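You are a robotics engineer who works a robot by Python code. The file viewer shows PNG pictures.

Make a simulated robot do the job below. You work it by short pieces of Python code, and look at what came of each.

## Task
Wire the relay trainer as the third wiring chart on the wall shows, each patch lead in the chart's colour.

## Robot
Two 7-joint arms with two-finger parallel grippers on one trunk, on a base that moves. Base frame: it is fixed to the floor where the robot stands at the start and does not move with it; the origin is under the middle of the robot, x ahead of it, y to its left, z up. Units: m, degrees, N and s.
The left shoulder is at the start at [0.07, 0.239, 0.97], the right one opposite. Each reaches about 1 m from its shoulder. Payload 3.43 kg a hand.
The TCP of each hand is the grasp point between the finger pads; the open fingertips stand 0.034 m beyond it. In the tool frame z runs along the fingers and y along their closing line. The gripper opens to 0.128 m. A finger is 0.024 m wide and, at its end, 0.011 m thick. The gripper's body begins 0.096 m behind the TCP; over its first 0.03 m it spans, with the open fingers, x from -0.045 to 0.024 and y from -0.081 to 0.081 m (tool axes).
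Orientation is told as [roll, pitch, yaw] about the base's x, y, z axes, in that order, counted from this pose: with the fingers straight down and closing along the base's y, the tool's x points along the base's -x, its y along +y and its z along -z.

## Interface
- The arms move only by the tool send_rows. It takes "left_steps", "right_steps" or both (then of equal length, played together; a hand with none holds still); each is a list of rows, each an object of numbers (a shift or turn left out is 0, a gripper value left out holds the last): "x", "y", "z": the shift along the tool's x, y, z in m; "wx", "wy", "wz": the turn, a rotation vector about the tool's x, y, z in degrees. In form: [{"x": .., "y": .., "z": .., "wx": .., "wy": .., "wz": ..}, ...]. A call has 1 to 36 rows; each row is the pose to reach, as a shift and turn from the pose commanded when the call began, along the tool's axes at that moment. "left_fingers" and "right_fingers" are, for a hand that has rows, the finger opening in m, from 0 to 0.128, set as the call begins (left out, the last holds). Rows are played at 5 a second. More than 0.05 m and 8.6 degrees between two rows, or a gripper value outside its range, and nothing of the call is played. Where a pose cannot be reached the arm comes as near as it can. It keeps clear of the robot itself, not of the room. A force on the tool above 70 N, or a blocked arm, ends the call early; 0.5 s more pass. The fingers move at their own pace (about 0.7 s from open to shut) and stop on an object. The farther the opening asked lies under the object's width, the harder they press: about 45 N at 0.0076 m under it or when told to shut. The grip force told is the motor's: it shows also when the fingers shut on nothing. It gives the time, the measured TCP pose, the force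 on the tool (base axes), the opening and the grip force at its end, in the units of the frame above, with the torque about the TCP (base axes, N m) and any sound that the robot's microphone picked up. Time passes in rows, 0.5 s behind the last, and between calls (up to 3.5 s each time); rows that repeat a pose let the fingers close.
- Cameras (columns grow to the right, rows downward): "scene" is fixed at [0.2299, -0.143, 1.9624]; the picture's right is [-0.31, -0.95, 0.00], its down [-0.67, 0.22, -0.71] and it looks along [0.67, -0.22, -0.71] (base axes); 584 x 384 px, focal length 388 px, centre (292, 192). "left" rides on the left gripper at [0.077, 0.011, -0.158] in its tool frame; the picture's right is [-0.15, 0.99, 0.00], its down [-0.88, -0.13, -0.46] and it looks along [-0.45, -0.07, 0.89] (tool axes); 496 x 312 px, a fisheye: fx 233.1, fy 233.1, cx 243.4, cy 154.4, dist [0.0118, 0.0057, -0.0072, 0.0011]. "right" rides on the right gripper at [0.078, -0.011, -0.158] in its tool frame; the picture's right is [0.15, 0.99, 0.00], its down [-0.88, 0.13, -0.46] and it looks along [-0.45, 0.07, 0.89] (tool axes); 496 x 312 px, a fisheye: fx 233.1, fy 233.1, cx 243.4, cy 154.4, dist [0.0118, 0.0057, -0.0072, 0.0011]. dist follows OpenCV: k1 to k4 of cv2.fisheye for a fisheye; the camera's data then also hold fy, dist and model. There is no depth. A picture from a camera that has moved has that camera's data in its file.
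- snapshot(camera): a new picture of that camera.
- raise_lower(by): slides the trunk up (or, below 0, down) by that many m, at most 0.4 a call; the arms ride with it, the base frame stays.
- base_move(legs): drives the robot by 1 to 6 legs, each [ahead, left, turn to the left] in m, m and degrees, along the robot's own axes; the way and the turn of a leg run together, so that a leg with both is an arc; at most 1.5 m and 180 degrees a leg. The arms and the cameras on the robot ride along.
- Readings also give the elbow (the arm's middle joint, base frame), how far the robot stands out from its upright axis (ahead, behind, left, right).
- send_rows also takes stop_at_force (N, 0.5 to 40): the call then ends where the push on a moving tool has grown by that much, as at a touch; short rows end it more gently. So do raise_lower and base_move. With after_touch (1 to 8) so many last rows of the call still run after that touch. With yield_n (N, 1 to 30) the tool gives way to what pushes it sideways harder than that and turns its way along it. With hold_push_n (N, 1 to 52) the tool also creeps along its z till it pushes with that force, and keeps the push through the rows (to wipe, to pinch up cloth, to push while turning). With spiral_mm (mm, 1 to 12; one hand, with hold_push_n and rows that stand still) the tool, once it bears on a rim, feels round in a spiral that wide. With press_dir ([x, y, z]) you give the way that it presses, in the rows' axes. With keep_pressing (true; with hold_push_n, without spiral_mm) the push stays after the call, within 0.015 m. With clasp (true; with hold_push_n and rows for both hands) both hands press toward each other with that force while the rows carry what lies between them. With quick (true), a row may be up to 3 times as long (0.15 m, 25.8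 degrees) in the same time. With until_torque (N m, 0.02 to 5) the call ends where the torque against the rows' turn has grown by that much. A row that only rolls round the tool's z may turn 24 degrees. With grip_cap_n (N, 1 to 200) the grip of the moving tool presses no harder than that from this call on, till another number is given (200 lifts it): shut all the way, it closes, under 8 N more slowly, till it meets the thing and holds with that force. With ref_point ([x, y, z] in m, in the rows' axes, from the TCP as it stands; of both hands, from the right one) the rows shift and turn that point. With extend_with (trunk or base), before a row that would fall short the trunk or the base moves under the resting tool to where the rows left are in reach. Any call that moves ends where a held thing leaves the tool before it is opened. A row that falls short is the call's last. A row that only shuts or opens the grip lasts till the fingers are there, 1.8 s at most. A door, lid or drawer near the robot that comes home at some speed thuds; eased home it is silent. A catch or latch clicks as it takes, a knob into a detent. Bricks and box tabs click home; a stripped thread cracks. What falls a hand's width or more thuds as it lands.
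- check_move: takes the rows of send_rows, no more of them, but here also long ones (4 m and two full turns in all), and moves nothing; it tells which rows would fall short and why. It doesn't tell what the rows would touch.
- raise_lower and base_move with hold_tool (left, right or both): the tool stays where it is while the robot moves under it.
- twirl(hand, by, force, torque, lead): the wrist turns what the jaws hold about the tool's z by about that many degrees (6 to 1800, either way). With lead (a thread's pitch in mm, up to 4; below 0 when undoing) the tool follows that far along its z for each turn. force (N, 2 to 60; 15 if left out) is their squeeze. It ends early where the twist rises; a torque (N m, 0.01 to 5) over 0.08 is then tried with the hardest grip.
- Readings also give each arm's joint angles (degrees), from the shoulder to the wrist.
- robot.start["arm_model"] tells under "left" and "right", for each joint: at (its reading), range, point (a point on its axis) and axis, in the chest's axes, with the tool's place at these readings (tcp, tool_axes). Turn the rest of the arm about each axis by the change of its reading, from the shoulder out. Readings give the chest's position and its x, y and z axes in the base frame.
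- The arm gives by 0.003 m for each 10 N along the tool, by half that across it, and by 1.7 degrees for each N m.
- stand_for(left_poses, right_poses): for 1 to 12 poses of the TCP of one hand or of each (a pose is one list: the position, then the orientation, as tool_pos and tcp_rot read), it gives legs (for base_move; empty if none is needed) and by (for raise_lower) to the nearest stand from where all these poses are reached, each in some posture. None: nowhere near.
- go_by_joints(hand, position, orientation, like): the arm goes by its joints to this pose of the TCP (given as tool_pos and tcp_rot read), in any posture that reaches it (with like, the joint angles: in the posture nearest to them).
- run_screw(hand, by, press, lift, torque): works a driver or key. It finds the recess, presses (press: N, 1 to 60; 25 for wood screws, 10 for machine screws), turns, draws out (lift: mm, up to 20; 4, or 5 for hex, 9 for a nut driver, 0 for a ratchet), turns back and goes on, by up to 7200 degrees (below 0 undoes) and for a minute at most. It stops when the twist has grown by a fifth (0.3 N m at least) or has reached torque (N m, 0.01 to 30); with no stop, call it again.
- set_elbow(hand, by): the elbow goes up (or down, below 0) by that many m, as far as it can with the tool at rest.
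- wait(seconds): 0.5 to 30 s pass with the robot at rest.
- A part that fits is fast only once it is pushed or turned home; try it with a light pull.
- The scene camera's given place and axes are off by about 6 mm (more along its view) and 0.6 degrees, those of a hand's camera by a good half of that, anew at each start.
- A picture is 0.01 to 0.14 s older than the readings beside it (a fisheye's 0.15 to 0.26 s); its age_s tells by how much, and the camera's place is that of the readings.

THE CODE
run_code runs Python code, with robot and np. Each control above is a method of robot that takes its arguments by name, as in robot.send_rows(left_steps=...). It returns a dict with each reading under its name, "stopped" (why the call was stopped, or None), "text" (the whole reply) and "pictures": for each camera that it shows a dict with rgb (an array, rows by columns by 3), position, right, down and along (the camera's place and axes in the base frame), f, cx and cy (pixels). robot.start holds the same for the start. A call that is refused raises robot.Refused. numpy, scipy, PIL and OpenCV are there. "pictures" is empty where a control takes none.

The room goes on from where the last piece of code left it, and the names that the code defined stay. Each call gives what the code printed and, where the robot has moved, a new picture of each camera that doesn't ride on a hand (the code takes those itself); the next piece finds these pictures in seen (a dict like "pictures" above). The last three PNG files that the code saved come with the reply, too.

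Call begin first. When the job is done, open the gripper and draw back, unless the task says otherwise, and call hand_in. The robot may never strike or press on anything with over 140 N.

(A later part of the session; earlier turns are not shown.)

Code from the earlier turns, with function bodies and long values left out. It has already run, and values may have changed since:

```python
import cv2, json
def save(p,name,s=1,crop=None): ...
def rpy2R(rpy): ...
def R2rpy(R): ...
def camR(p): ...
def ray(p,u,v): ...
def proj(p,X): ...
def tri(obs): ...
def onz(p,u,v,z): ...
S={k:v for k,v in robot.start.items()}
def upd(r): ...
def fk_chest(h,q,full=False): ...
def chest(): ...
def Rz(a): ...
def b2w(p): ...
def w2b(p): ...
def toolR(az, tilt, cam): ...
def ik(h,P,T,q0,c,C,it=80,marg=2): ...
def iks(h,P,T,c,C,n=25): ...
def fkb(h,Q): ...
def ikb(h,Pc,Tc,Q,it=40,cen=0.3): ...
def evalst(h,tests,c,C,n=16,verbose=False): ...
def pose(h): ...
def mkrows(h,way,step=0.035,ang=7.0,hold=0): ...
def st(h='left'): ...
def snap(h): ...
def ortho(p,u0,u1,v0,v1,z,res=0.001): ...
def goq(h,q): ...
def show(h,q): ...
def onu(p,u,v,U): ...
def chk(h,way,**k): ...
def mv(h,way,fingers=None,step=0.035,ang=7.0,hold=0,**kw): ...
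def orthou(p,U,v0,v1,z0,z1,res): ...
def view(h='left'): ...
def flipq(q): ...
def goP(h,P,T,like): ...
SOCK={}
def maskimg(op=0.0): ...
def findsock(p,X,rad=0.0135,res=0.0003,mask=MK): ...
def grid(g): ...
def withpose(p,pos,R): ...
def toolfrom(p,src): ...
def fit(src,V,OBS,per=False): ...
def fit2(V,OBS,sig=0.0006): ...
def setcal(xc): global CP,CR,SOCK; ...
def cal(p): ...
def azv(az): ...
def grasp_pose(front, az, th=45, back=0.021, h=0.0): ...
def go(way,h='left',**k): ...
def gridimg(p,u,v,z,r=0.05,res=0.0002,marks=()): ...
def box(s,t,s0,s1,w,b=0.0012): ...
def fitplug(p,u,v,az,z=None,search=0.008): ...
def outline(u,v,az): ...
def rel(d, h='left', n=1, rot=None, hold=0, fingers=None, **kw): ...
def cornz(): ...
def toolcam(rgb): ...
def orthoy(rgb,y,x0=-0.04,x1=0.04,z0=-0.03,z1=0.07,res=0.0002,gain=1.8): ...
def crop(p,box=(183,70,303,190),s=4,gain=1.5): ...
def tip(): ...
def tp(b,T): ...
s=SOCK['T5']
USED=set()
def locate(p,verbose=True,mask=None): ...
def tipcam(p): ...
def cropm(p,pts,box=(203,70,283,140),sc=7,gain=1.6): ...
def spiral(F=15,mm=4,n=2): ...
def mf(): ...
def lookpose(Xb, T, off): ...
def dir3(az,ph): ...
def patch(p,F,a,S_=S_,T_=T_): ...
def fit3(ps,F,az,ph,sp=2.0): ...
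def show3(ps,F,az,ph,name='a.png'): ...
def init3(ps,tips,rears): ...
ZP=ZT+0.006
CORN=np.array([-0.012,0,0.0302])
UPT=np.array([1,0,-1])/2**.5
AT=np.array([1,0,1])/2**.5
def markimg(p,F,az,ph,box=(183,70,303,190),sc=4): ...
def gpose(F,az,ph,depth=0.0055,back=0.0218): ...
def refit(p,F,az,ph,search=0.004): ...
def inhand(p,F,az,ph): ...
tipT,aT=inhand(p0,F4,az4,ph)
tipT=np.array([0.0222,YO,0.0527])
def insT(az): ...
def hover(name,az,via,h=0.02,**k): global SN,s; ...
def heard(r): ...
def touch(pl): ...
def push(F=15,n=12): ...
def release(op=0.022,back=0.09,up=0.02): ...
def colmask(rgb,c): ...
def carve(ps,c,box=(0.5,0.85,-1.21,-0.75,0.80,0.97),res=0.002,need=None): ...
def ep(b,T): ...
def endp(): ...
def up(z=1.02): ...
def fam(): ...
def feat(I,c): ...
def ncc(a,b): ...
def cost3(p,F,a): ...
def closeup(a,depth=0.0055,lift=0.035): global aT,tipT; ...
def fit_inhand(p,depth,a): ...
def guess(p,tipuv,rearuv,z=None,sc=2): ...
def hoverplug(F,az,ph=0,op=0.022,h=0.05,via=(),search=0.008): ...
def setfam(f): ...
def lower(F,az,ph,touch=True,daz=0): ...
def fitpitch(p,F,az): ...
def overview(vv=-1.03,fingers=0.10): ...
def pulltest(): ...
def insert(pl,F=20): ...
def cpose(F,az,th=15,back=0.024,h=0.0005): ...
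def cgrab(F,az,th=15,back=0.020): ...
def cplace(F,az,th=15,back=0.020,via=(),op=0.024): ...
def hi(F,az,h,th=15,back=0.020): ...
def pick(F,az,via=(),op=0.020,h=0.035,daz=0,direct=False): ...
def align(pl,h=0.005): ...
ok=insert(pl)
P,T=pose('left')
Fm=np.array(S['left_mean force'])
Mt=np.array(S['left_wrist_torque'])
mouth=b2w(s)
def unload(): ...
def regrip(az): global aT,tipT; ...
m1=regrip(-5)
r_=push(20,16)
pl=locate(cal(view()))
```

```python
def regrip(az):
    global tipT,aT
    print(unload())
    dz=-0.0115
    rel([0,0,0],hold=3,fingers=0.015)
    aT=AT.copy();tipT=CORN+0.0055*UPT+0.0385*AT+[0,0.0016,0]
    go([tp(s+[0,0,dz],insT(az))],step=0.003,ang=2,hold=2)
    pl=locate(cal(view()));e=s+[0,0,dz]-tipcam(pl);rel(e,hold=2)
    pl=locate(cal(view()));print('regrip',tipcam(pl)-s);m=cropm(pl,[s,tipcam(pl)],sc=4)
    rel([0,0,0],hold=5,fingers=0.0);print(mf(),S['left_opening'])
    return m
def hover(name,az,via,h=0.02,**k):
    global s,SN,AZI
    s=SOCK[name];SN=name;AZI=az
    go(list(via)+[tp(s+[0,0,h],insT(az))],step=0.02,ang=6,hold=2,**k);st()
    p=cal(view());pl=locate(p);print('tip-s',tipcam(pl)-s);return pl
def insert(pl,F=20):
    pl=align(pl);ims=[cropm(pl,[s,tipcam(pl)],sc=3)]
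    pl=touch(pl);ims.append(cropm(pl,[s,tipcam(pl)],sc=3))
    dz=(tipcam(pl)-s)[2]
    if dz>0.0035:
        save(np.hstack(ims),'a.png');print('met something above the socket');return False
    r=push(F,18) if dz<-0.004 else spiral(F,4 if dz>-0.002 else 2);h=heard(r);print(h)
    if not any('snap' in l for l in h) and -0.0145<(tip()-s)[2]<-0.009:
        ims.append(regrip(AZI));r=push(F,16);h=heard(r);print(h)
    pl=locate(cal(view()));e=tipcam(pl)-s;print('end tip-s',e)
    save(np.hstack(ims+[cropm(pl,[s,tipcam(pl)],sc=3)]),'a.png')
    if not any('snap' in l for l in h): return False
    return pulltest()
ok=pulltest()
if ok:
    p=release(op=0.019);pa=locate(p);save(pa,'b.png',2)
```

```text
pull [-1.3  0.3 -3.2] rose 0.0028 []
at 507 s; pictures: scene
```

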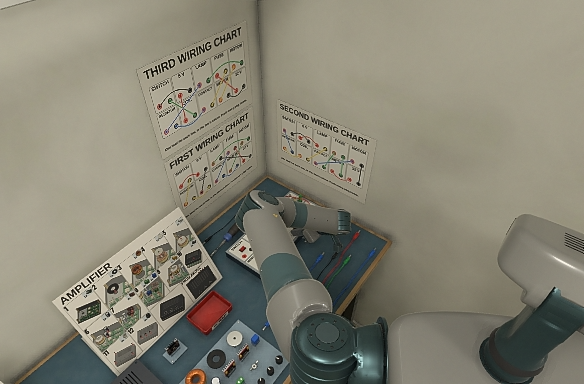

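```python
pl2=locate(cal(view()));print(tipcam(pl2)-s,tip()-s)
save(np.hstack([cropm(pl,[s],sc=5),cropm(pl2,[s],sc=5)]),'a.png')
```

```text
locate n 8 shift mm [ 0.2 -0.2 -0.6] rot [ 0.07  0.01 -0.15] rms px 0.09
[ 0.0002  0.0006 -0.0163] [ 0.      0.0011 -0.0158]
at 507 s; pictures: a.png
```

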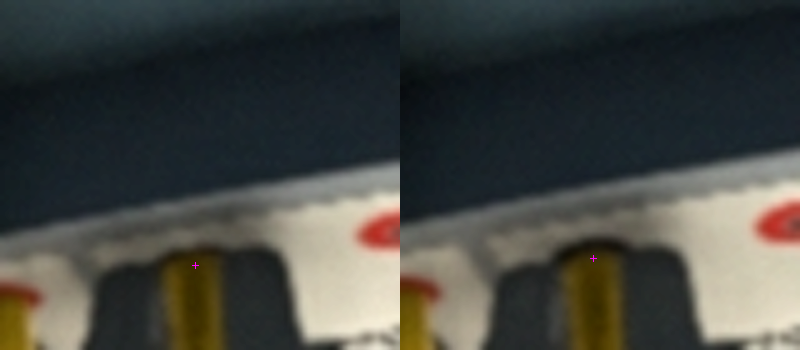

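```python
r_=push(18,10);print(heard(r_),mf())
def depthcam(): return (tipcam(locate(cal(view()),False))-s)[2]
print(depthcam())
def pulltest():
    f=unload();z0=depthcam();tot=0
    for i in range(6):
        dz=float(np.clip((f[2]+3.0)/3800,0.0004,0.002));tot+=dz
        r=rel([0,0,dz],hold=3);f=mf()
        if f[2]<-2.3 or tot>0.0055: break
    z1=depthcam()
    print('pull',f,'depth %.4f -> %.4f'%(z0,z1),heard(r))
    ok=f[2]<-2.3 and z1-z0<0.0015
    rel([0,0,f[2]/3300-0.0002],hold=1)
    return ok
ok=pulltest()
if ok:
    p=release(op=0.019);pa=locate(p);save(pa,'b.png',2)
```

```text
[] [-3.2  4.8 14.4]
-0.017648287659915107
pull [ 0.2 -0.2  0.1] depth -0.0176 -> -0.0177 []
at 520 s; pictures: scene
```

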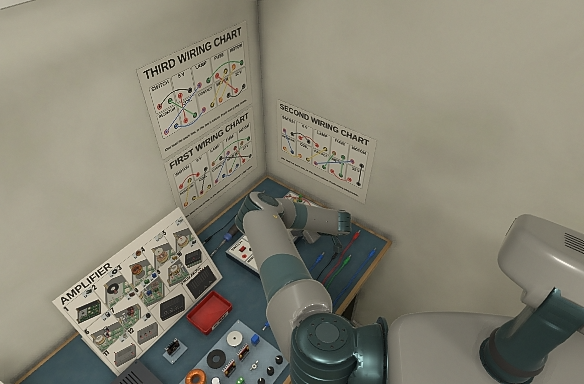

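```python
for i in range(5):
    r=rel([0,0,0.0007],hold=3);f=mf();print(f,round(depthcam(),4),heard(r))
    if f[2]<-2.8: break
```

```text
[-0.9 -0.4 -1. ] -0.0175 []
[-1.6  0.7 -2.8] -0.0174 []
[-0.4 -0.8 -2.9] -0.0171 []
at 523 s; pictures: scene
```

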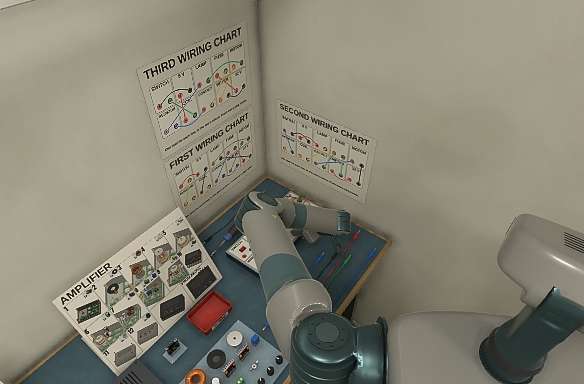

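```python
r_=push(20,14);print(heard(r_),mf(),depthcam())
def unload():
    rel([0,0,0],hold=2);f=mf()
    for i in range(5):
        if f[2]>3: rel([0,0,(f[2]-1.5)/3600],n=2,hold=3);f=mf()
    return f
print(unload(),depthcam())
rel([0,0,0],hold=3,fingers=0.019);USED.add(SN)
P,T=pose('left')
go([(P-0.035*T[:,2],T)],step=0.012,hold=2)
p1=locate(cal(view()))
def seat(p,names,sc=0.0002):
    ims=[]
    s_,t_=np.meshgrid(np.arange(-0.05,0.012,sc),np.arange(-0.013,0.013,sc))
    for n in names:
        im=np.clip(patch(p,SOCK[n],np.array([0,0,-1.]),s_,t_)[0]*1.9,0,255).astype(np.uint8).transpose(1,0,2).copy()
        for h in(0,-0.03,-0.04):
            y=int((h+0.05)/sc);cv2.line(im,(0,y),(14,y),(255,0,255),1);cv2.line(im,(im.shape[1]-14,y),(im.shape[1],y),(255,0,255),1)
        cv2.putText(im,n,(2,12),0,0.45,(255,0,255),1);ims.append(im)
    return np.hstack(ims)
go([(P-0.09*T[:,2]+[0,0,0.01],T)],step=0.015,hold=2)
pa=locate(cal(view()));save(pa,'b.png',2)
save(seat(pa,['B5','B6','B8','T5','T6']),'a.png',1.5)
```

```text
[] [-3.7  3.8 16.8] -0.01766193627418955
[-0.3 -0.1  2.6] -0.0176976266304113
locate n 7 shift mm [ 1.9 -0.2 -0.4] rot [ 0.04 -0.05 -0.09] rms px 0.08
locate n 8 shift mm [ 1.3 -0.6 -0.8] rot [ 0.02 -0.03 -0.01] rms px 0.24
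at 535 s; pictures: scene, b.png, a.png
```

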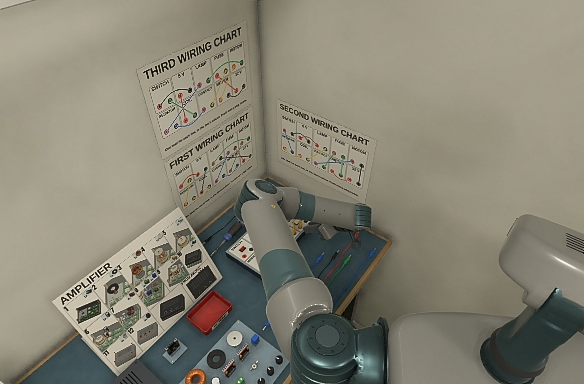

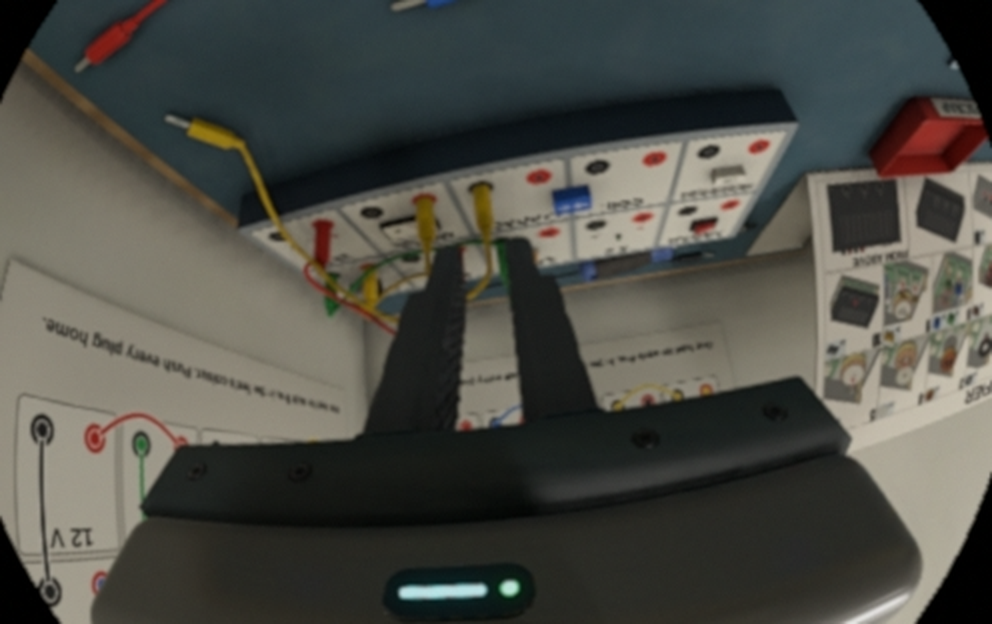

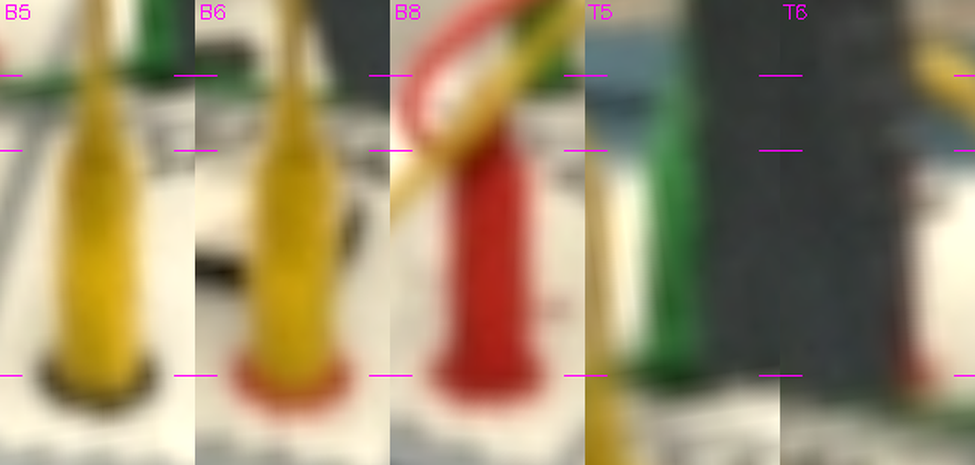

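```python
def pulltest():
    f=unload();z0=depthcam();tot=0
    for i in range(8):
        dz=float(np.clip((f[2]+2.0)/3800,0.0004,0.0015));tot+=dz
        r=rel([0,0,dz],hold=3);f=mf()
        if f[2]<-1.5 or tot>0.007: break
    z1=depthcam()
    ok=f[2]<-1.5 and z1-z0<0.0012
    r=push(16,10);z2=depthcam();unload()
    print('pull',f,'depth %.4f -> %.4f, pushed again %.4f'%(z0,z1,z2),heard(r))
    return ok
F,az=guess(pa,(166,117),(241,145));F,az,c_=refit(pa,F,az,0,0.006);print(F,az,c_)
setfam(1)
def chover(F,az,th=15,via=()):
    P,T=cpose(F,az,th)
    go(list(via)+[(P+[0,0,0.15],T),(P+b2w(0.015*dir3(az,0))+[0,0,0.05],T)],fingers=0.024,hold=2);st()
    p=cal(view());F,az,c=refit(p,F,az,0,0.008);print(F,round(az,1),round(c,2))
    return F,az,c,markimg(p,F,az,0,(143,50,343,220),2)
F,az,c_,m0=chover(F,az,18)
save(m0,'a.png')
```

```text
len 0.0534
[ 0.5425 -1.1606  0.808 ] -151.1178607129549 -2.3190909976125123
left t 544.8 b [ 0.4702 -0.9495  1.08  ] rpy [-45.0, 0.0, 19.9] F [ 0.5  0.4 -0.5] op 0.0185 gf 0.1 q [97.2, 62.8, -114.9, 122.5, -118.1, 30.3, -61.6] el [ 0.64 -0.49  1.35] stop None
CHECK: left hand would fall short: row 11, 12 (row 11: the arm is stretched; short by 0.034 m and 0.0 degrees; the last pose is in reach with the trunk moved by -0.1 m; with extend_with the robot looks for a place from which the rows are in reach)
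Traceback (most recent call last):
  File "code87", line 20, in <module>
    F,az,c_,m0=chover(F,az,18)
               ~~~~~~^^^^^^^^^
  File "code87", line 17, in chover
    go(list(via)+[(P+[0,0,0.15],T),(P+b2w(0.015*dir3(az,0))+[0,0,0.05],T)],fingers=0.024,hold=2);st()
    ~~^^^^^^^^^^^^^^^^^^^^^^^^^^^^^^^^^^^^^^^^^^^^^^^^^^^^^^^^^^^^^^^^^^^^^^^^^^^^^^^^^^^^^^^^^^
  File "code24", line 11, in go
    if 'every row' not in tx: print('CHECK:',tx); raise RuntimeError('unreachable')
                                                  ^^^^^^^^^^^^^^^^^^^^^^^^^^^^^^^^^
RuntimeError: unreachable
at 545 s; pictures: scene
```

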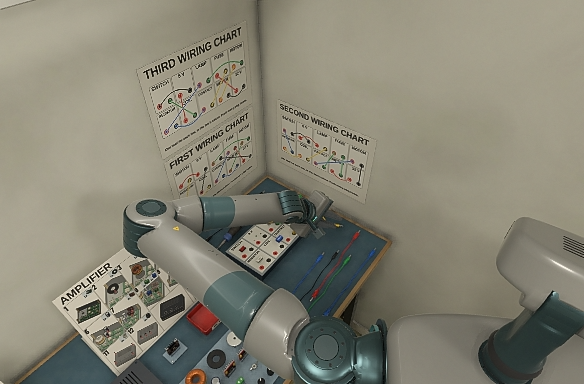

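```python
def trunk(z):
    by=z-S['chest position'][2]
    if abs(by)>0.01: upd(robot.raise_lower(by=float(by),hold_tool='left'))
trunk(1.22);st()
F,az,c_,m0=chover(F,az,15)
save(m0,'a.png')
```

```text
left t 547.4 b [ 0.4701 -0.9511  1.0802] rpy [-45.0, 0.0, 19.9] F [ 0.1 -0.4  0.1] op 0.0185 gf 0.0 q [108.6, 64.2, -109.6, 124.2, -99.0, 39.8, -70.1] el [ 0.64 -0.48  1.28] stop None
left t 550.9 b [ 0.5436 -1.1566  0.8817] rpy [0.1, 14.9, 64.0] F [-0.5 -0.7 -0.5] op 0.0237 gf 0.0 q [85.7, 14.4, -106.9, 32.9, -62.0, 73.1, -77.9] el [ 0.49 -0.81  1.18] stop None
[ 0.5414 -1.1596  0.808 ] -152.2 -2.37
at 551 s; pictures: scene, a.png
```

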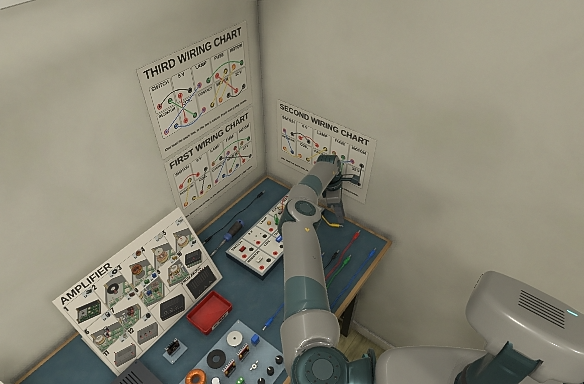

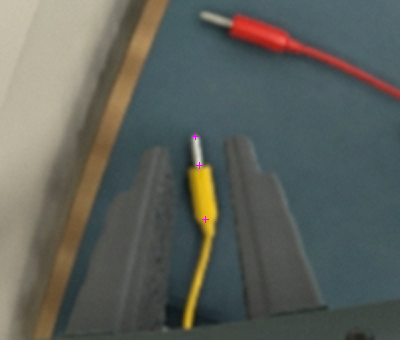

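```python
cgrab(F,az)
rel([0,0,0.025],n=3)
go([hi([0.50,-1.16],-135,0.03),hi([0.458,-1.172],-130,0.03)],step=0.012,hold=1,stop_at_force=3);st()
F=np.array([0.497,-1.160,ZP]);az=-122
cplace(F,az)
ok=pick(F,az,direct=True,h=0.04);print(ok)
```

```text
no touch [ 0.5641 -1.1543  0.8039]
opening 0.0098
left t 564.1 b [ 0.4689 -1.1608  0.8661] rpy [0.2, 14.9, 85.0] F [-0.2  0.3  0.1] op 0.0098 gf 45.0 q [83.2, 19.5, -99.4, 57.3, -80.2, 64.3, -35.4] el [ 0.52 -0.79  1.17] stop None
touched [ 0.5102 -1.1447  0.8034]
left t 571.7 b [ 0.5166 -1.1294  0.8696] rpy [-0.2, 44.9, 93.1] F [-0.6 -0.  -0.5] op 0.0193 gf 0.0 q [71.3, 38.2, -86.0, 71.6, -71.2, 40.9, -45.0] el [ 0.59 -0.66  1.12] stop None
[ 0.4981 -1.1603  0.808 ] -123.5 -2.18
refit [ 0.498 -1.162  0.808] -123.7 -2.15
touched corner [ 0.5115 -1.147   0.803 ]
front ahead of corner 0.0200  axis above corner 0.0050  y -0.0002 axis [ 0.705 -0.011  0.71 ]
pitch -0.1
left t 580.0 b [ 0.5172 -1.1343  0.8694] rpy [0.0, 45.1, 91.0] F [ 0.3 -1.5 -0.4] op 0.0097 gf 45.3 q [70.2, 37.0, -83.8, 68.6, -69.3, 43.7, -49.8] el [ 0.59 -0.66  1.11] stop None
in hand: front 20.4 cost -1.92
[0.0175 0.0016 0.0521]
True
at 580 s; pictures: scene, a.png
```

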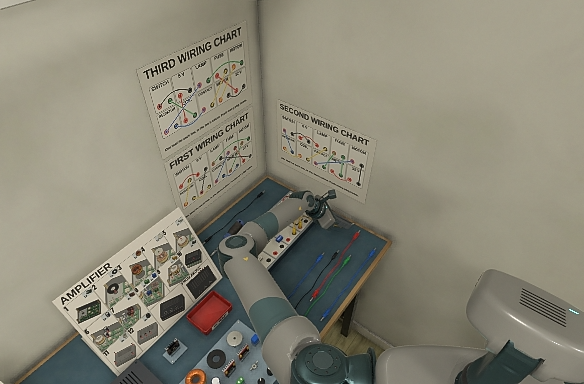

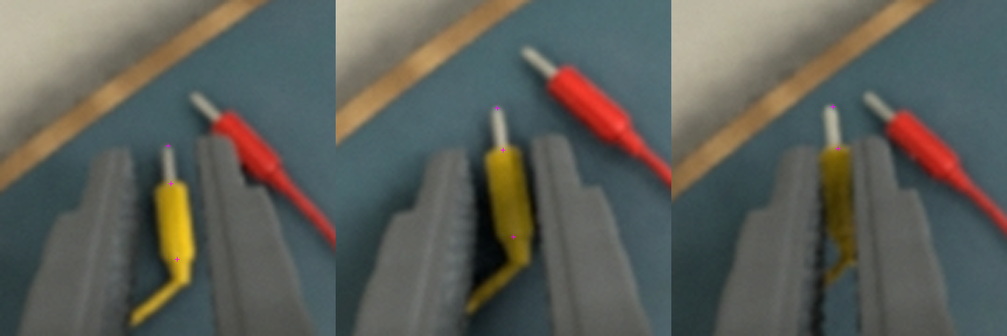

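```python
trunk(1.30)
pl=hover('T7',-5,[tp([0.53,-1.10,0.89],toolR(-140,10,'up')),tp([0.59,-1.06,0.94],toolR(10,25,'down')),tp([0.69,-1.07,0.935],toolR(-5,43,'down')),tp([0.726,-1.079,0.90],insT(-5))],h=0.028)
save(pl,'l.png',2)
```

```text
left t 587.4 b [ 0.7036 -1.0798  0.9126] rpy [0.1, -44.8, 29.8] F [ 0.7 -0.2  0.1] op 0.0097 gf 45.2 q [86.5, 21.1, -125.0, 60.8, -123.3, 67.5, -65.3] el [ 0.53 -0.77  1.26] stop None
locate n 5 shift mm [0.1 0.7 3.1] rot [ 0.13 -0.05  0.07] rms px 0.12
tip-s [ 0.0012 -0.0002  0.0298]
at 587 s; pictures: scene, l.png
```

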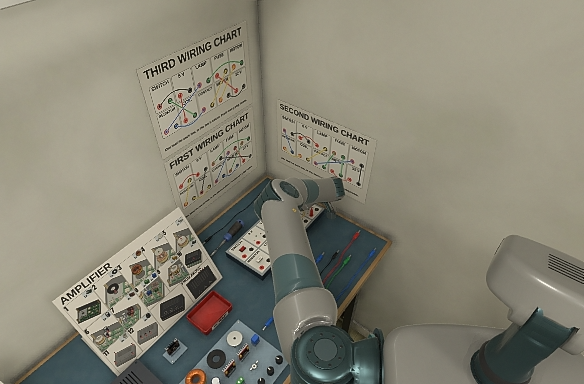

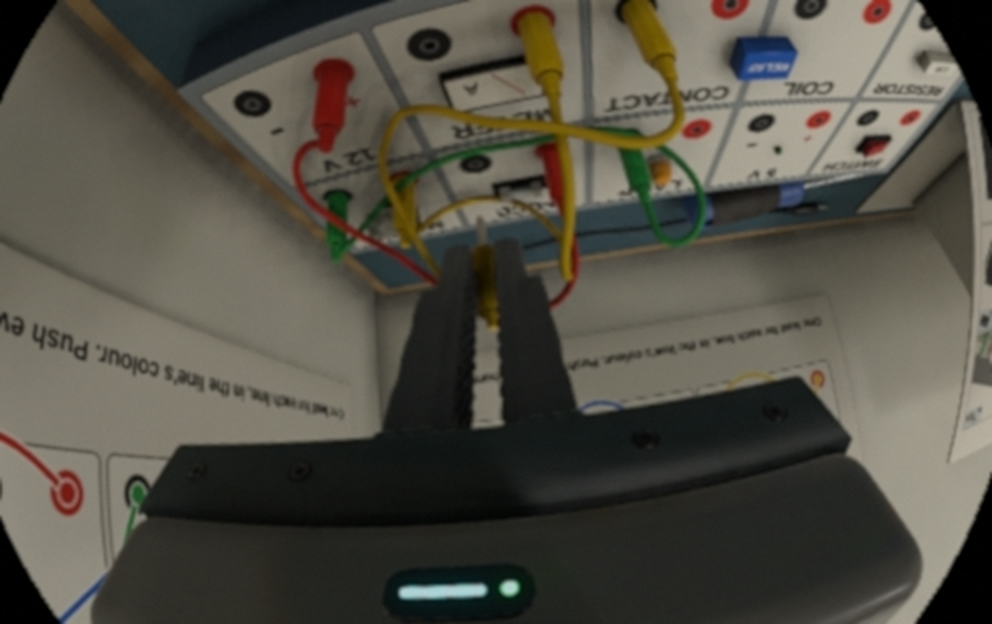

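```python
ok=insert(pl);print(ok)
if ok:
    p=release(op=0.019,back=0.08,up=0.04);pa=locate(p)
    pb=overview(-1.05,0.10)
    save(np.hstack([crop(pa,(100,0,380,180),2.5,1.4),crop(pb,(150,20,330,200),2.5,1.3)]),'b.png')
```

```text
locate n 7 shift mm [ 1.  -0.5  0.1] rot [ 0.09 -0.02 -0.  ] rms px 0.04
tip-s [0.0014 0.0007 0.004 ]
["stopped in row 14 (left hand): the force on the tool changed by as much as was asked; the commanded pose now lies on the row's line, as far along as the tool got"]
locate n 7 shift mm [ 0.5  0.9 -0.3] rot [ 0.12 -0.06  0.01] rms px 0.09
touch tip-s [-0.0005  0.001  -0.0052] F [1.9 1.3 0.8]
['heard: snap']
locate n 7 shift mm [ 0.9 -0.2  0.8] rot [ 0.11 -0.06  0.  ] rms px 0.04
end tip-s [-0.0005  0.0007 -0.0158]
pull [ 4.   1.7 -1.6] depth -0.0159 -> -0.0159, pushed again -0.0160 []
True
[]
locate n 11 shift mm [ 2.5  0.9 -2.2] rot [ 0.03 -0.07 -0.05] rms px 0.06
left t 621.0 b [ 0.6828 -1.0515  1.0037] rpy [0.0, 25.1, 125.2] F [-0.3  1.1 -0.4] op 0.0995 gf 0.0 q [88.2, 45.5, -100.9, 71.4, -84.9, 53.0, -5.5] el [ 0.62 -0.62  1.29] stop None
at 621 s; pictures: scene, a.png, b.png
```

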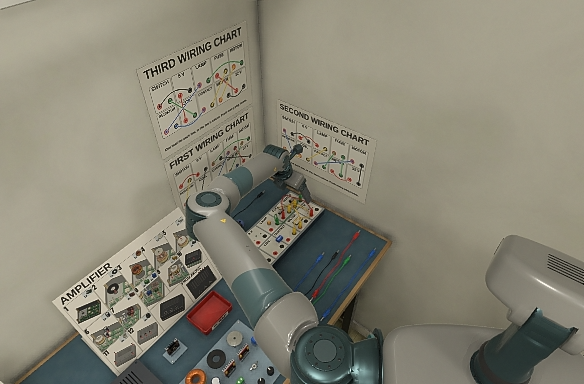

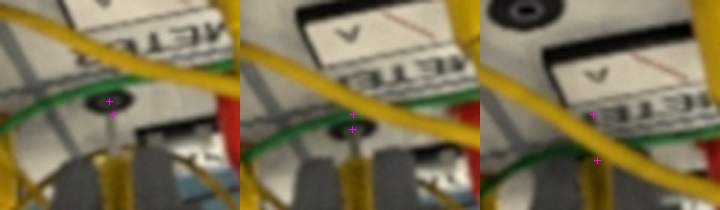

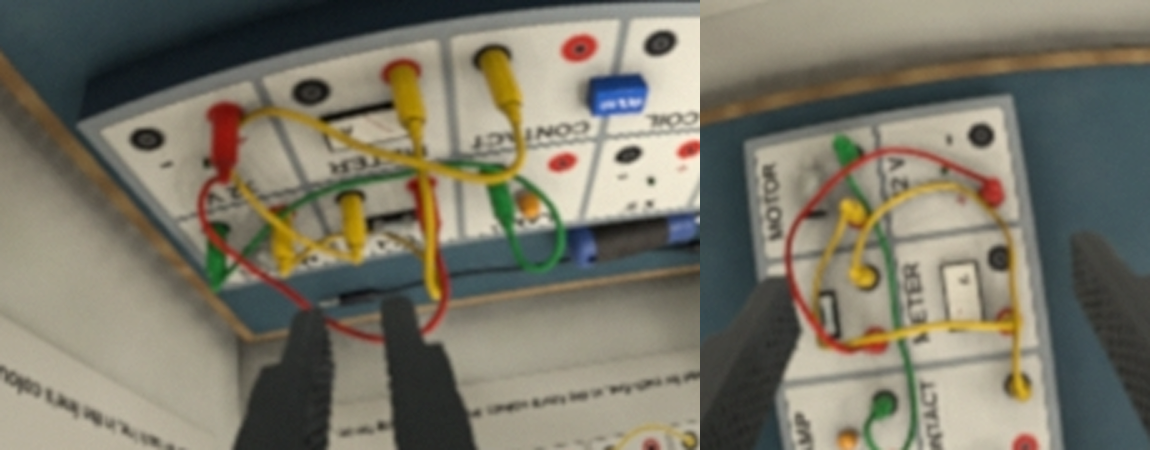

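```python
COL='black'
trunk(1.33)
ok=pick(np.array([0.481,-1.043,ZP]),-89,via=[(b2w([0.52,-1.0,1.0]),toolR(-90,35,'up'))],h=0.04);print(ok)
```

```text
left t 624.8 b [ 0.482  -1.0085  0.8725] rpy [0.0, 45.3, 125.8] F [ 0.7  0.3 -0.3] op 0.0205 gf 0.1 q [61.8, 49.3, -97.5, 104.1, -158.3, 34.3, 59.9] el [ 0.61 -0.56  1.18] stop None
[ 0.4814 -1.0397  0.808 ] -89.3 -2.23
refit [ 0.4812 -1.0409  0.808 ] -91.3 -1.86
touched corner [ 0.4824 -1.0192  0.8028]
front ahead of corner 0.0232  axis above corner 0.0052  y 0.0005 axis [ 0.705 -0.154  0.693]
pitch -12.9
False
at 630 s; pictures: scene, a.png
```

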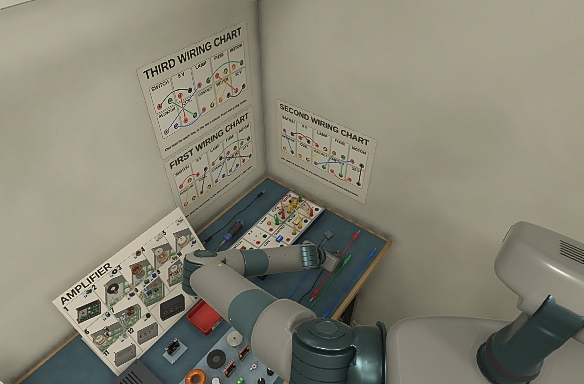

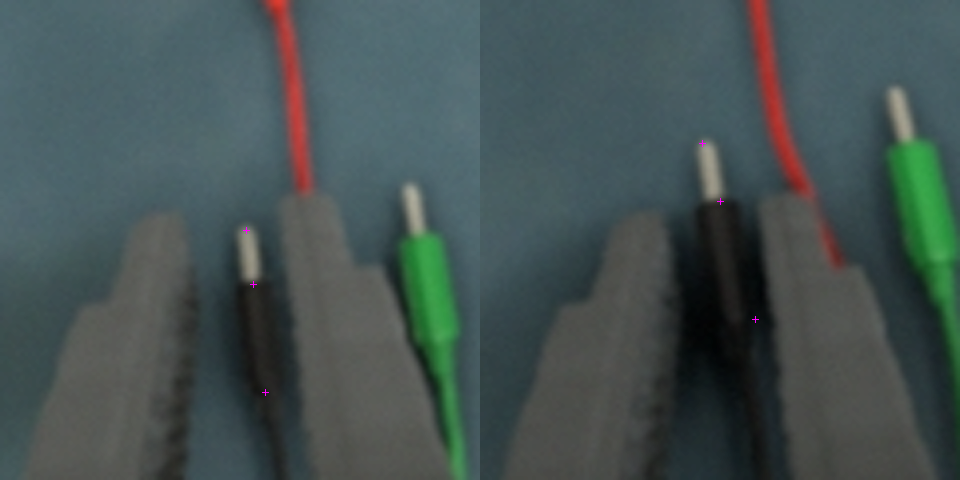

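```python
def feat(I,c):
    r,g,b=I[...,0],I[...,1],I[...,2];n=r+g+b+30
    if c=='red': return (r-np.maximum(g,b))/n
    if c=='green': return (g-np.maximum(r,b))/n
    if c=='blue': return (b-g)/n
    if c=='yellow': return (np.minimum(r,g)-b)/n
    h=np.clip(((r-0.5*(g+b))/(n-25)+0.07)/0.08,0,1.2)
    return h*np.clip((60-I.mean(-1))/20,0,1)
p=cal(view());F,az,c_=refit(p,Fl,-91,0,0.002);print(F,az,c_,fitpitch(p,F,az));t,a=inhand(p,F,az,0)
m1=markimg(p,F,az,0)
m2=closeup(a);save(np.hstack([m1,m2]),'a.png')
```

```text
[ 0.4807 -1.0423  0.808 ] -88.2300979960107 -1.8657912009987372 (array([ 0.4806, -1.0412,  0.8102]), np.float64(-88.19879936917042), np.float64(-4.15933352928065), np.float64(-1.8749771126827177))
front ahead of corner 0.0231  axis above corner 0.0052  y -0.0005 axis [ 0.712 -0.051  0.7  ]
left t 633.1 b [ 0.4837 -1.0073  0.8679] rpy [0.0, 44.4, 123.9] F [ 0.6  0.3 -0.5] op 0.0095 gf 44.7 q [57.0, 49.7, -90.5, 103.0, -151.8, 34.0, 48.9] el [ 0.61 -0.55  1.16] stop None
in hand: front 22.4 cost -1.74
[0.0193 0.0016 0.0532]
at 633 s; pictures: scene, a.png
```

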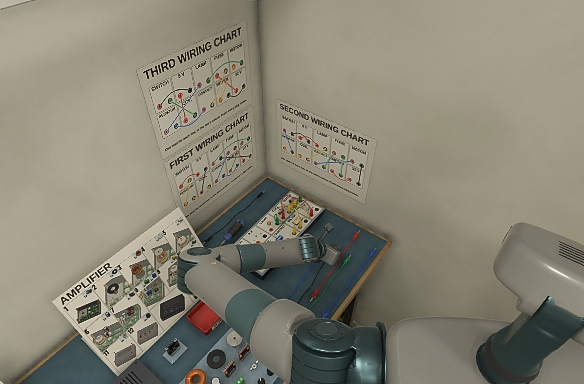

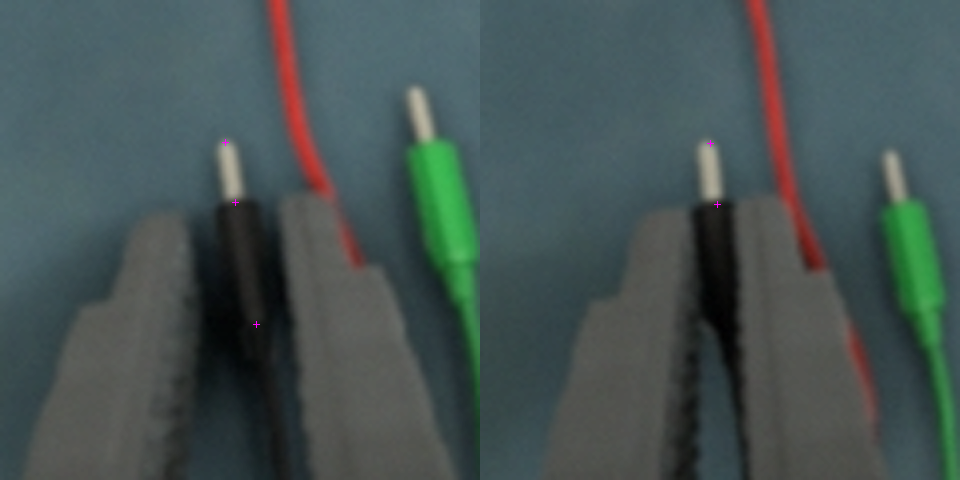

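```python
pl=hover('B9',-10,[tp([0.53,-1.05,0.90],toolR(-110,10,'up')),tp([0.57,-1.11,0.89],toolR(15,25,'down')),tp([0.61,-1.15,0.87],toolR(-10,43,'down'))])
save(pl,'l.png',2)
```

```text
left t 639.1 b [ 0.6217 -1.1537  0.9075] rpy [-0.3, -45.5, 25.1] F [ 0.6  0.7 -0.4] op 0.0095 gf 44.8 q [81.3, 9.0, -124.4, 49.4, -123.3, 65.9, -66.9] el [ 0.46 -0.83  1.25] stop None
locate n 5 shift mm [0.3 0.7 0.5] rot [ 0.13  0.   -0.02] rms px 0.04
tip-s [-0.0009 -0.0005  0.0202]
at 639 s; pictures: scene, l.png
```

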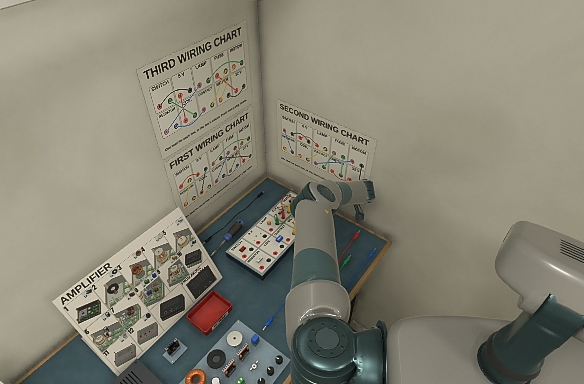

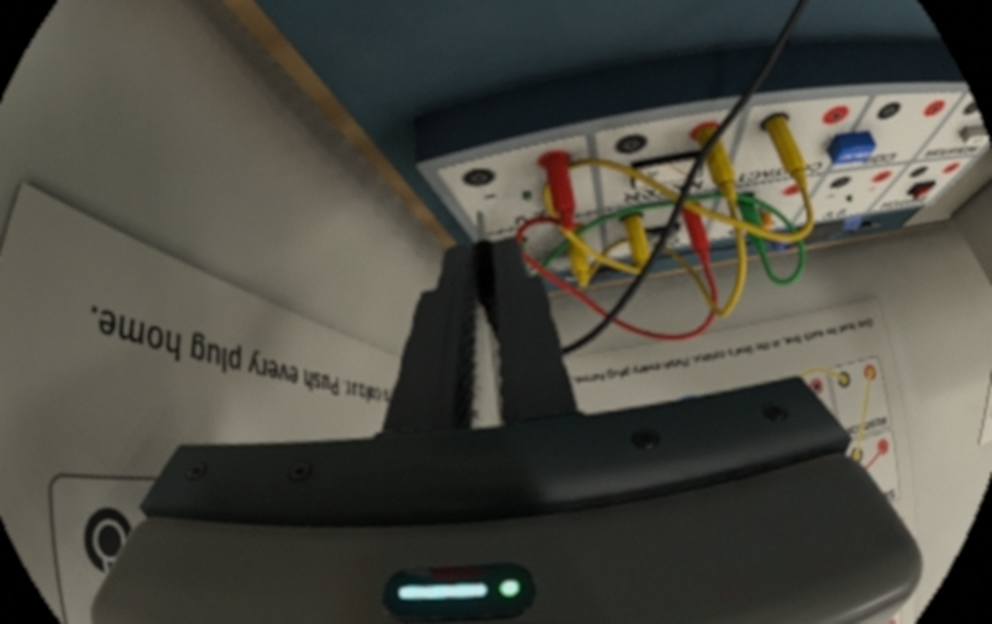

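```python
ok=insert(pl);print(ok)
if ok:
    p=release(op=0.019)
    go([(b2w([0.55,-1.08,1.0]),toolR(-10,25,'down')),lookpose([0.55,-0.95,ZP],toolR(0,0,'down'),[0.045,0,0.16])],hold=2);st()
    pc=locate(cal(view()));save(gridimg(pc,0.56,-0.97,ZP,0.19,0.0005),'b.png')
```

```text
locate n 4 shift mm [1.5 0.8 0.6] rot [ 0.08 -0.05 -0.03] rms px 0.04
tip-s [ 0.0011 -0.0002  0.0058]
["stopped in row 15 (left hand): the force on the tool changed by as much as was asked; the commanded pose now lies on the row's line, as far along as the tool got"]
locate n 3 shift mm [0.7 1.  0.2] rot [ 0.07  0.02 -0.01] rms px 0.04
touch tip-s [-0.0005  0.0008 -0.0052] F [ 0.5 -0.3 -0.1]
['heard: snap']
locate n 3 shift mm [-0.2  0.4  0.4] rot [0.03 0.01 0.02] rms px 0.01
end tip-s [ 0.0002  0.0005 -0.0166]
pull [-1.2  2.6 -2.9] depth -0.0162 -> -0.0163, pushed again -0.0165 []
True
[]
left t 670.0 b [ 0.5962 -0.9475  0.9692] rpy [-0.1, 0.1, 35.0] F [-0.8 -0.4 -0.3] op 0.0189 gf 0.1 q [89.6, 44.8, -108.9, 86.0, -89.0, 70.6, -79.4] el [ 0.62 -0.63  1.32] stop None
locate n 5 shift mm [-1.1 -1.1 -0.2] rot [-0.05  0.01 -0.07] rms px 0.08
at 670 s; pictures: scene, a.png, b.png
```

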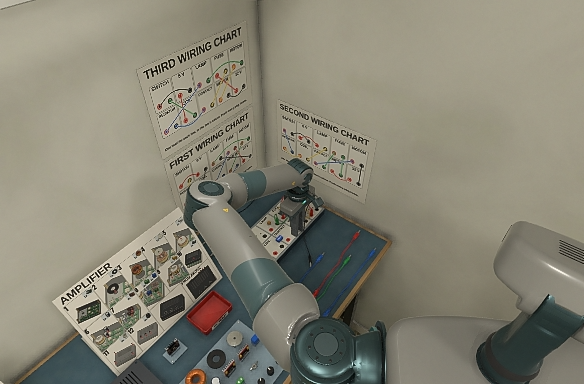

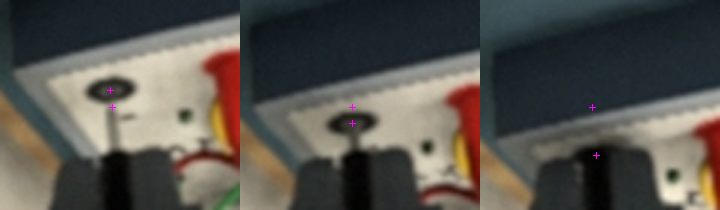

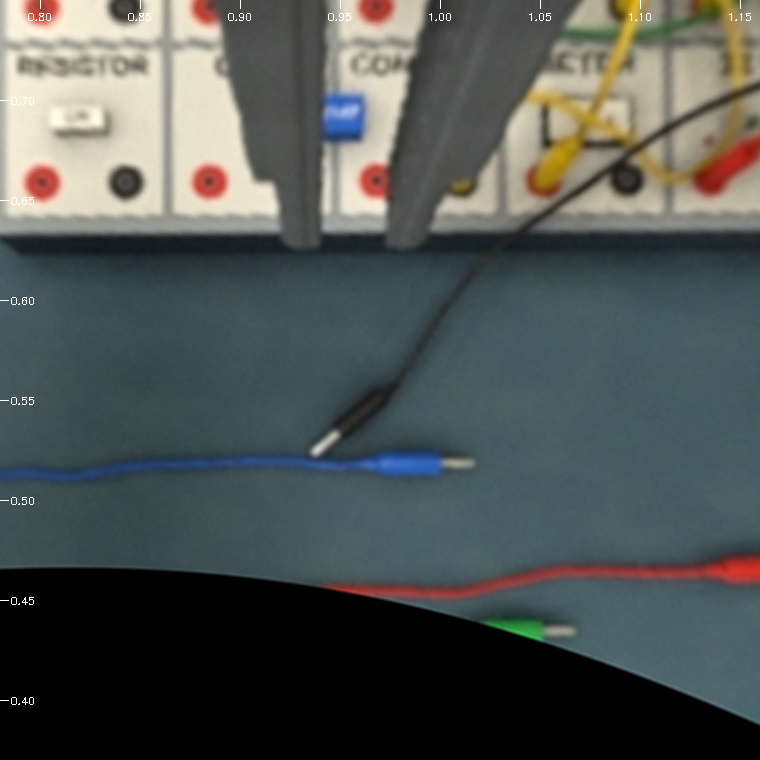

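```python
F,az,c_=refit(pc,np.array([0.533,-0.949,ZP]),131,0,0.004);print(F,az,c_)
setfam(-1)
P,T=cpose(F,az,25)
go([(b2w([0.53,-0.92,1.02]),toolR(140,10,'up')),(P+[0,0,0.12],T),(P+b2w(0.012*dir3(az,0))+[0,0,0.04],T)],fingers=0.020,hold=2);st()
p=cal(view());F,az,c_=refit(p,F,az,0,0.006);print(F,az,c_)
save(markimg(p,F,az,0,(143,50,343,220),2.5),'a.png')
```

```text
[ 0.5334 -0.948   0.808 ] 130.34739897101392 -2.1770387933875286
left t 679.2 b [ 0.4699 -0.9492  1.0797] rpy [-44.8, 0.0, 20.2] F [-0.8  0.1 -0.1] op 0.0189 gf 0.1 q [95.4, 63.2, -111.4, 122.9, 63.3, -32.5, 117.3] el [ 0.64 -0.49  1.34] stop None
left t 682.8 b [ 0.5375 -0.9605  0.8757] rpy [0.0, 24.8, -14.9] F [ 0.2  0.6 -0.8] op 0.0195 gf 0.1 q [82.0, 25.8, -119.3, 54.8, 118.8, -79.9, 31.4] el [ 0.55 -0.74  1.25] stop None
[ 0.536  -0.9486  0.808 ] 130.6842142641582 -2.131651450196554
at 683 s; pictures: scene, a.png
```

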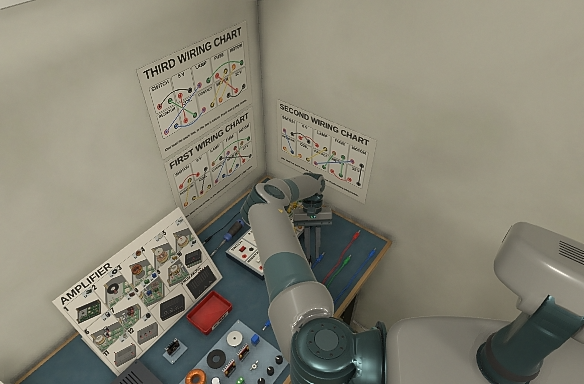

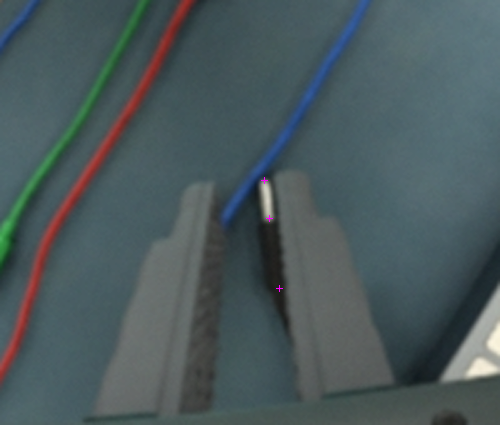

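```python
cgrab(F,az,25,0.021)
rel([0,0,0.012],n=2)
F=np.array([0.553,-0.935,ZP]);az=95
cplace(F,az,25,0.021,op=0.021)
def pick(F,az,via=(),op=0.020,h=0.035,daz=0,direct=False):
    P,T=gpose(F,az,0)
    go(list(via)+([] if direct else [(P+[0,0,0.10],T)])+[(P+[0,0,h],T)],fingers=op,hold=2);st()
    p=cal(view());F,az,c=refit(p,F,az,0,0.008);print(F,round(az,1),round(c,2))
    m0=markimg(p,F,az,0)
    if c>-1.6: save(m0,'a.png');print('poor fit');return False
    F,az,p,t,a,tch=lower(F,az,0,daz=daz);m1=markimg(p,F,az,0)
    fp=fitpitch(p,F,az);print('pitch',round(fp[2],1))
    globals().update(Fl=F,azl=az,al=a)
    if abs(fp[2])<7 and tch and cornz()[2]<0.8052:
        m2=closeup(a);save(np.hstack([m0,m1,m2]),'a.png',0.7);return True
    save(np.hstack([m0,m1]),'a.png');return False
ok=pick(F,az,direct=True,h=0.04);print(ok)
```

```text
touched [ 0.5517 -0.9672  0.803 ]
opening 0.0095
touched [ 0.5526 -0.9564  0.8041]
CHECK: left hand would fall short: row 3 (row 3: the arm is stretched; short by 0.003 m and 6.0 degrees; the last pose is in reach with the trunk moved by -0.1 m; with extend_with the robot looks for a place from which the rows are in reach)
Traceback (most recent call last):
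  File "code97", line 18, in <module>
    ok=pick(F,az,direct=True,h=0.04);print(ok)
  File "code97", line 8, in pick
    go(list(via)+([] if direct else [(P+[0,0,0.10],T)])+[(P+[0,0,h],T)],fingers=op,hold=2);st()
    ~~^^^^^^^^^^^^^^^^^^^^^^^^^^^^^^^^^^^^^^^^^^^^^^^^^^^^^^^^^^^^^^^^^^^^^^^^^^^^^^^^^^^^
  File "code24", line 11, in go
    if 'every row' not in tx: print('CHECK:',tx); raise RuntimeError('unreachable')
                                                  ^^^^^^^^^^^^^^^^^^^^^^^^^^^^^^^^^
RuntimeError: unreachable
at 697 s; pictures: scene
```

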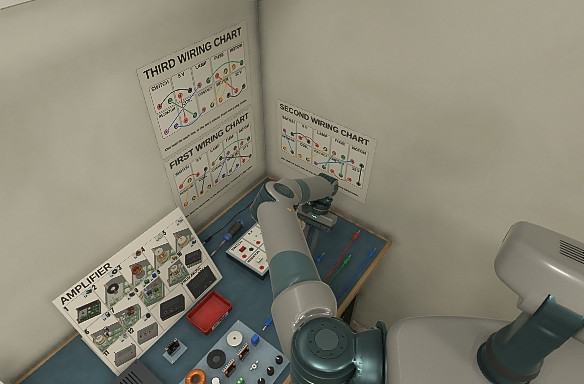

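```python
trunk(1.22);st()
ok=pick(F,az,direct=True,h=0.04);print(ok)
```

```text
left t 699.1 b [ 0.5543 -0.958   0.8759] rpy [-0.3, 25.2, -49.7] F [-0.2 -0.2  0.2] op 0.0207 gf 0.1 q [92.6, 26.7, -119.3, 66.1, 109.1, -90.2, 9.4] el [ 0.56 -0.74  1.22] stop None
left t 701.1 b [ 0.5528 -0.9699  0.8734] rpy [0.3, 44.9, -50.0] F [ 0.1 -0.1 -0.7] op 0.0207 gf 0.0 q [83.3, 9.2, -122.6, 30.1, 110.2, -112.2, -8.3] el [ 0.47 -0.83  1.16] stop None
[ 0.5516 -0.9335  0.808 ] 97.7 -2.07
refit [ 0.5533 -0.9337  0.808 ] 98.8 -1.93
no touch corner [ 0.5518 -0.9526  0.8025]
front ahead of corner 0.0179  axis above corner 0.0055  y 0.0022 axis [ 0.707 -0.005  0.707]
pitch -8.7
False
at 707 s; pictures: scene, a.png
```

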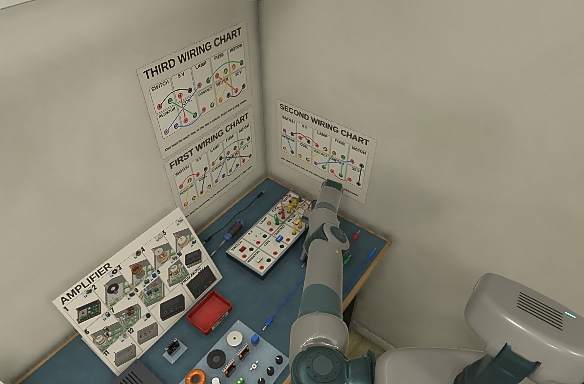

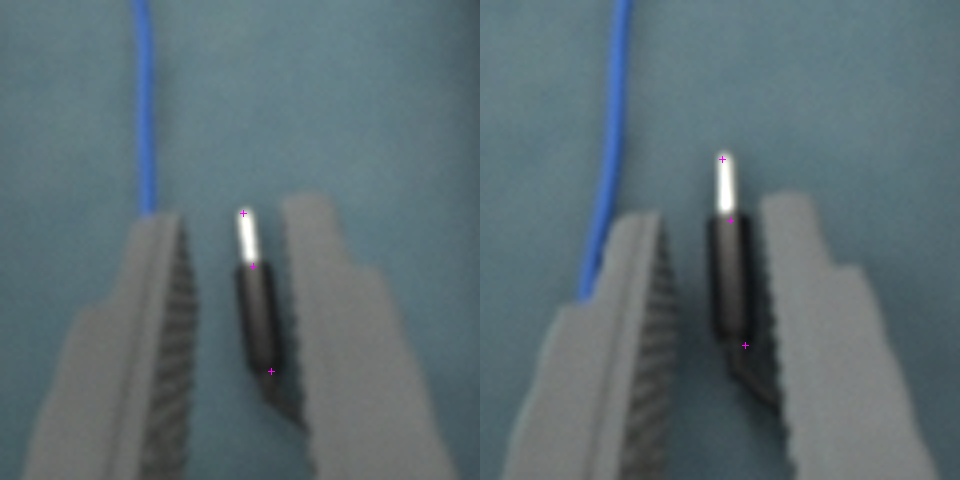

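```python
st();print(S['text'].splitlines()[-3:])
P,T=pose('left')
print(chk('left',[(P+b2w(-0.004*dir3(azl,0)+[0,0,-0.004]),T)])['text'])
```

```text
left t 707.1 b [ 0.5538 -0.9653  0.8323] rpy [-0.1, 45.0, -46.6] F [ 0.7  0.3 -1.5] op 0.0207 gf 0.0 q [76.7, 3.3, -125.7, 11.6, 111.9, -113.3, -15.8] el [ 0.42 -0.84  1.1 ] stop None
['stands out: [0.87, 0.299, 0.331, 0.45]', 'chest position: [0.2953, -0.4662, 1.2189]', 'chest axes: [[0.91, -0.4147, -0.0027], [0.4147, 0.91, 0.0003], [0.0024, -0.0013, 1.0]]']
left hand would fall short: row 1 (row 1: joint 6 at its end (1 is at the shoulder); short by 0.004 m and 0.0 degrees; the last pose is in reach with the trunk moved by -0.05 m; with extend_with the robot looks for a place from which the rows are in reach)
at 707 s; pictures: scene
```

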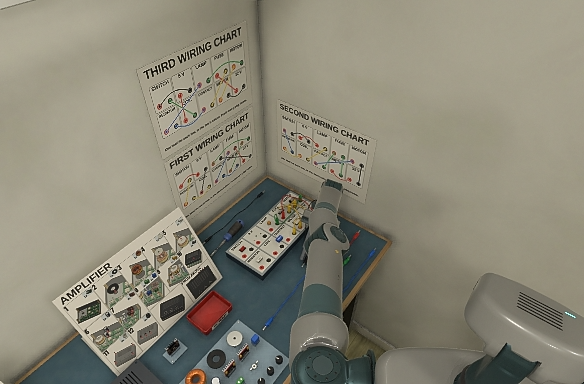

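```python
rel([0,0.005,0.045],n=5,hold=1)
def basev(dv,du=0):
    d=b2w([du,dv,0]);h=S['robot x, y, heading'][2];e=Rz(-h)@d
    r=upd(robot.base_move(legs=[[float(e[0]),float(e[1]),0]],hold_tool='left'));print(r['stopped'],w2b([*S['robot x, y, heading'][:2],0]),S['robot x, y, heading'][2])
basev(-0.09);trunk(1.30);st()
p=cal(view());pl=locate(p)
F,az,c_=refit(p,Fl,azl,0,0.008);print(F,az,c_)
save(p,'a.png',2)
```

```text
None [-0.028  -0.6446  0.    ] -24.6
left t 713.5 b [ 0.5567 -0.9613  0.8789] rpy [-0.2, 44.9, -46.7] F [-0.2  0.4  0.4] op 0.0207 gf 0.1 q [83.2, 24.7, -124.4, 58.4, 112.0, -99.7, 7.2] el [ 0.55 -0.84  1.23] stop None
locate n 10 shift mm [-2.5  1.9 -0.1] rot [ 0.04  0.14 -0.01] rms px 0.03
[ 0.5523 -0.9337  0.808 ] 96.1402429374135 -2.0227710595818666
at 713 s; pictures: scene, a.png
```

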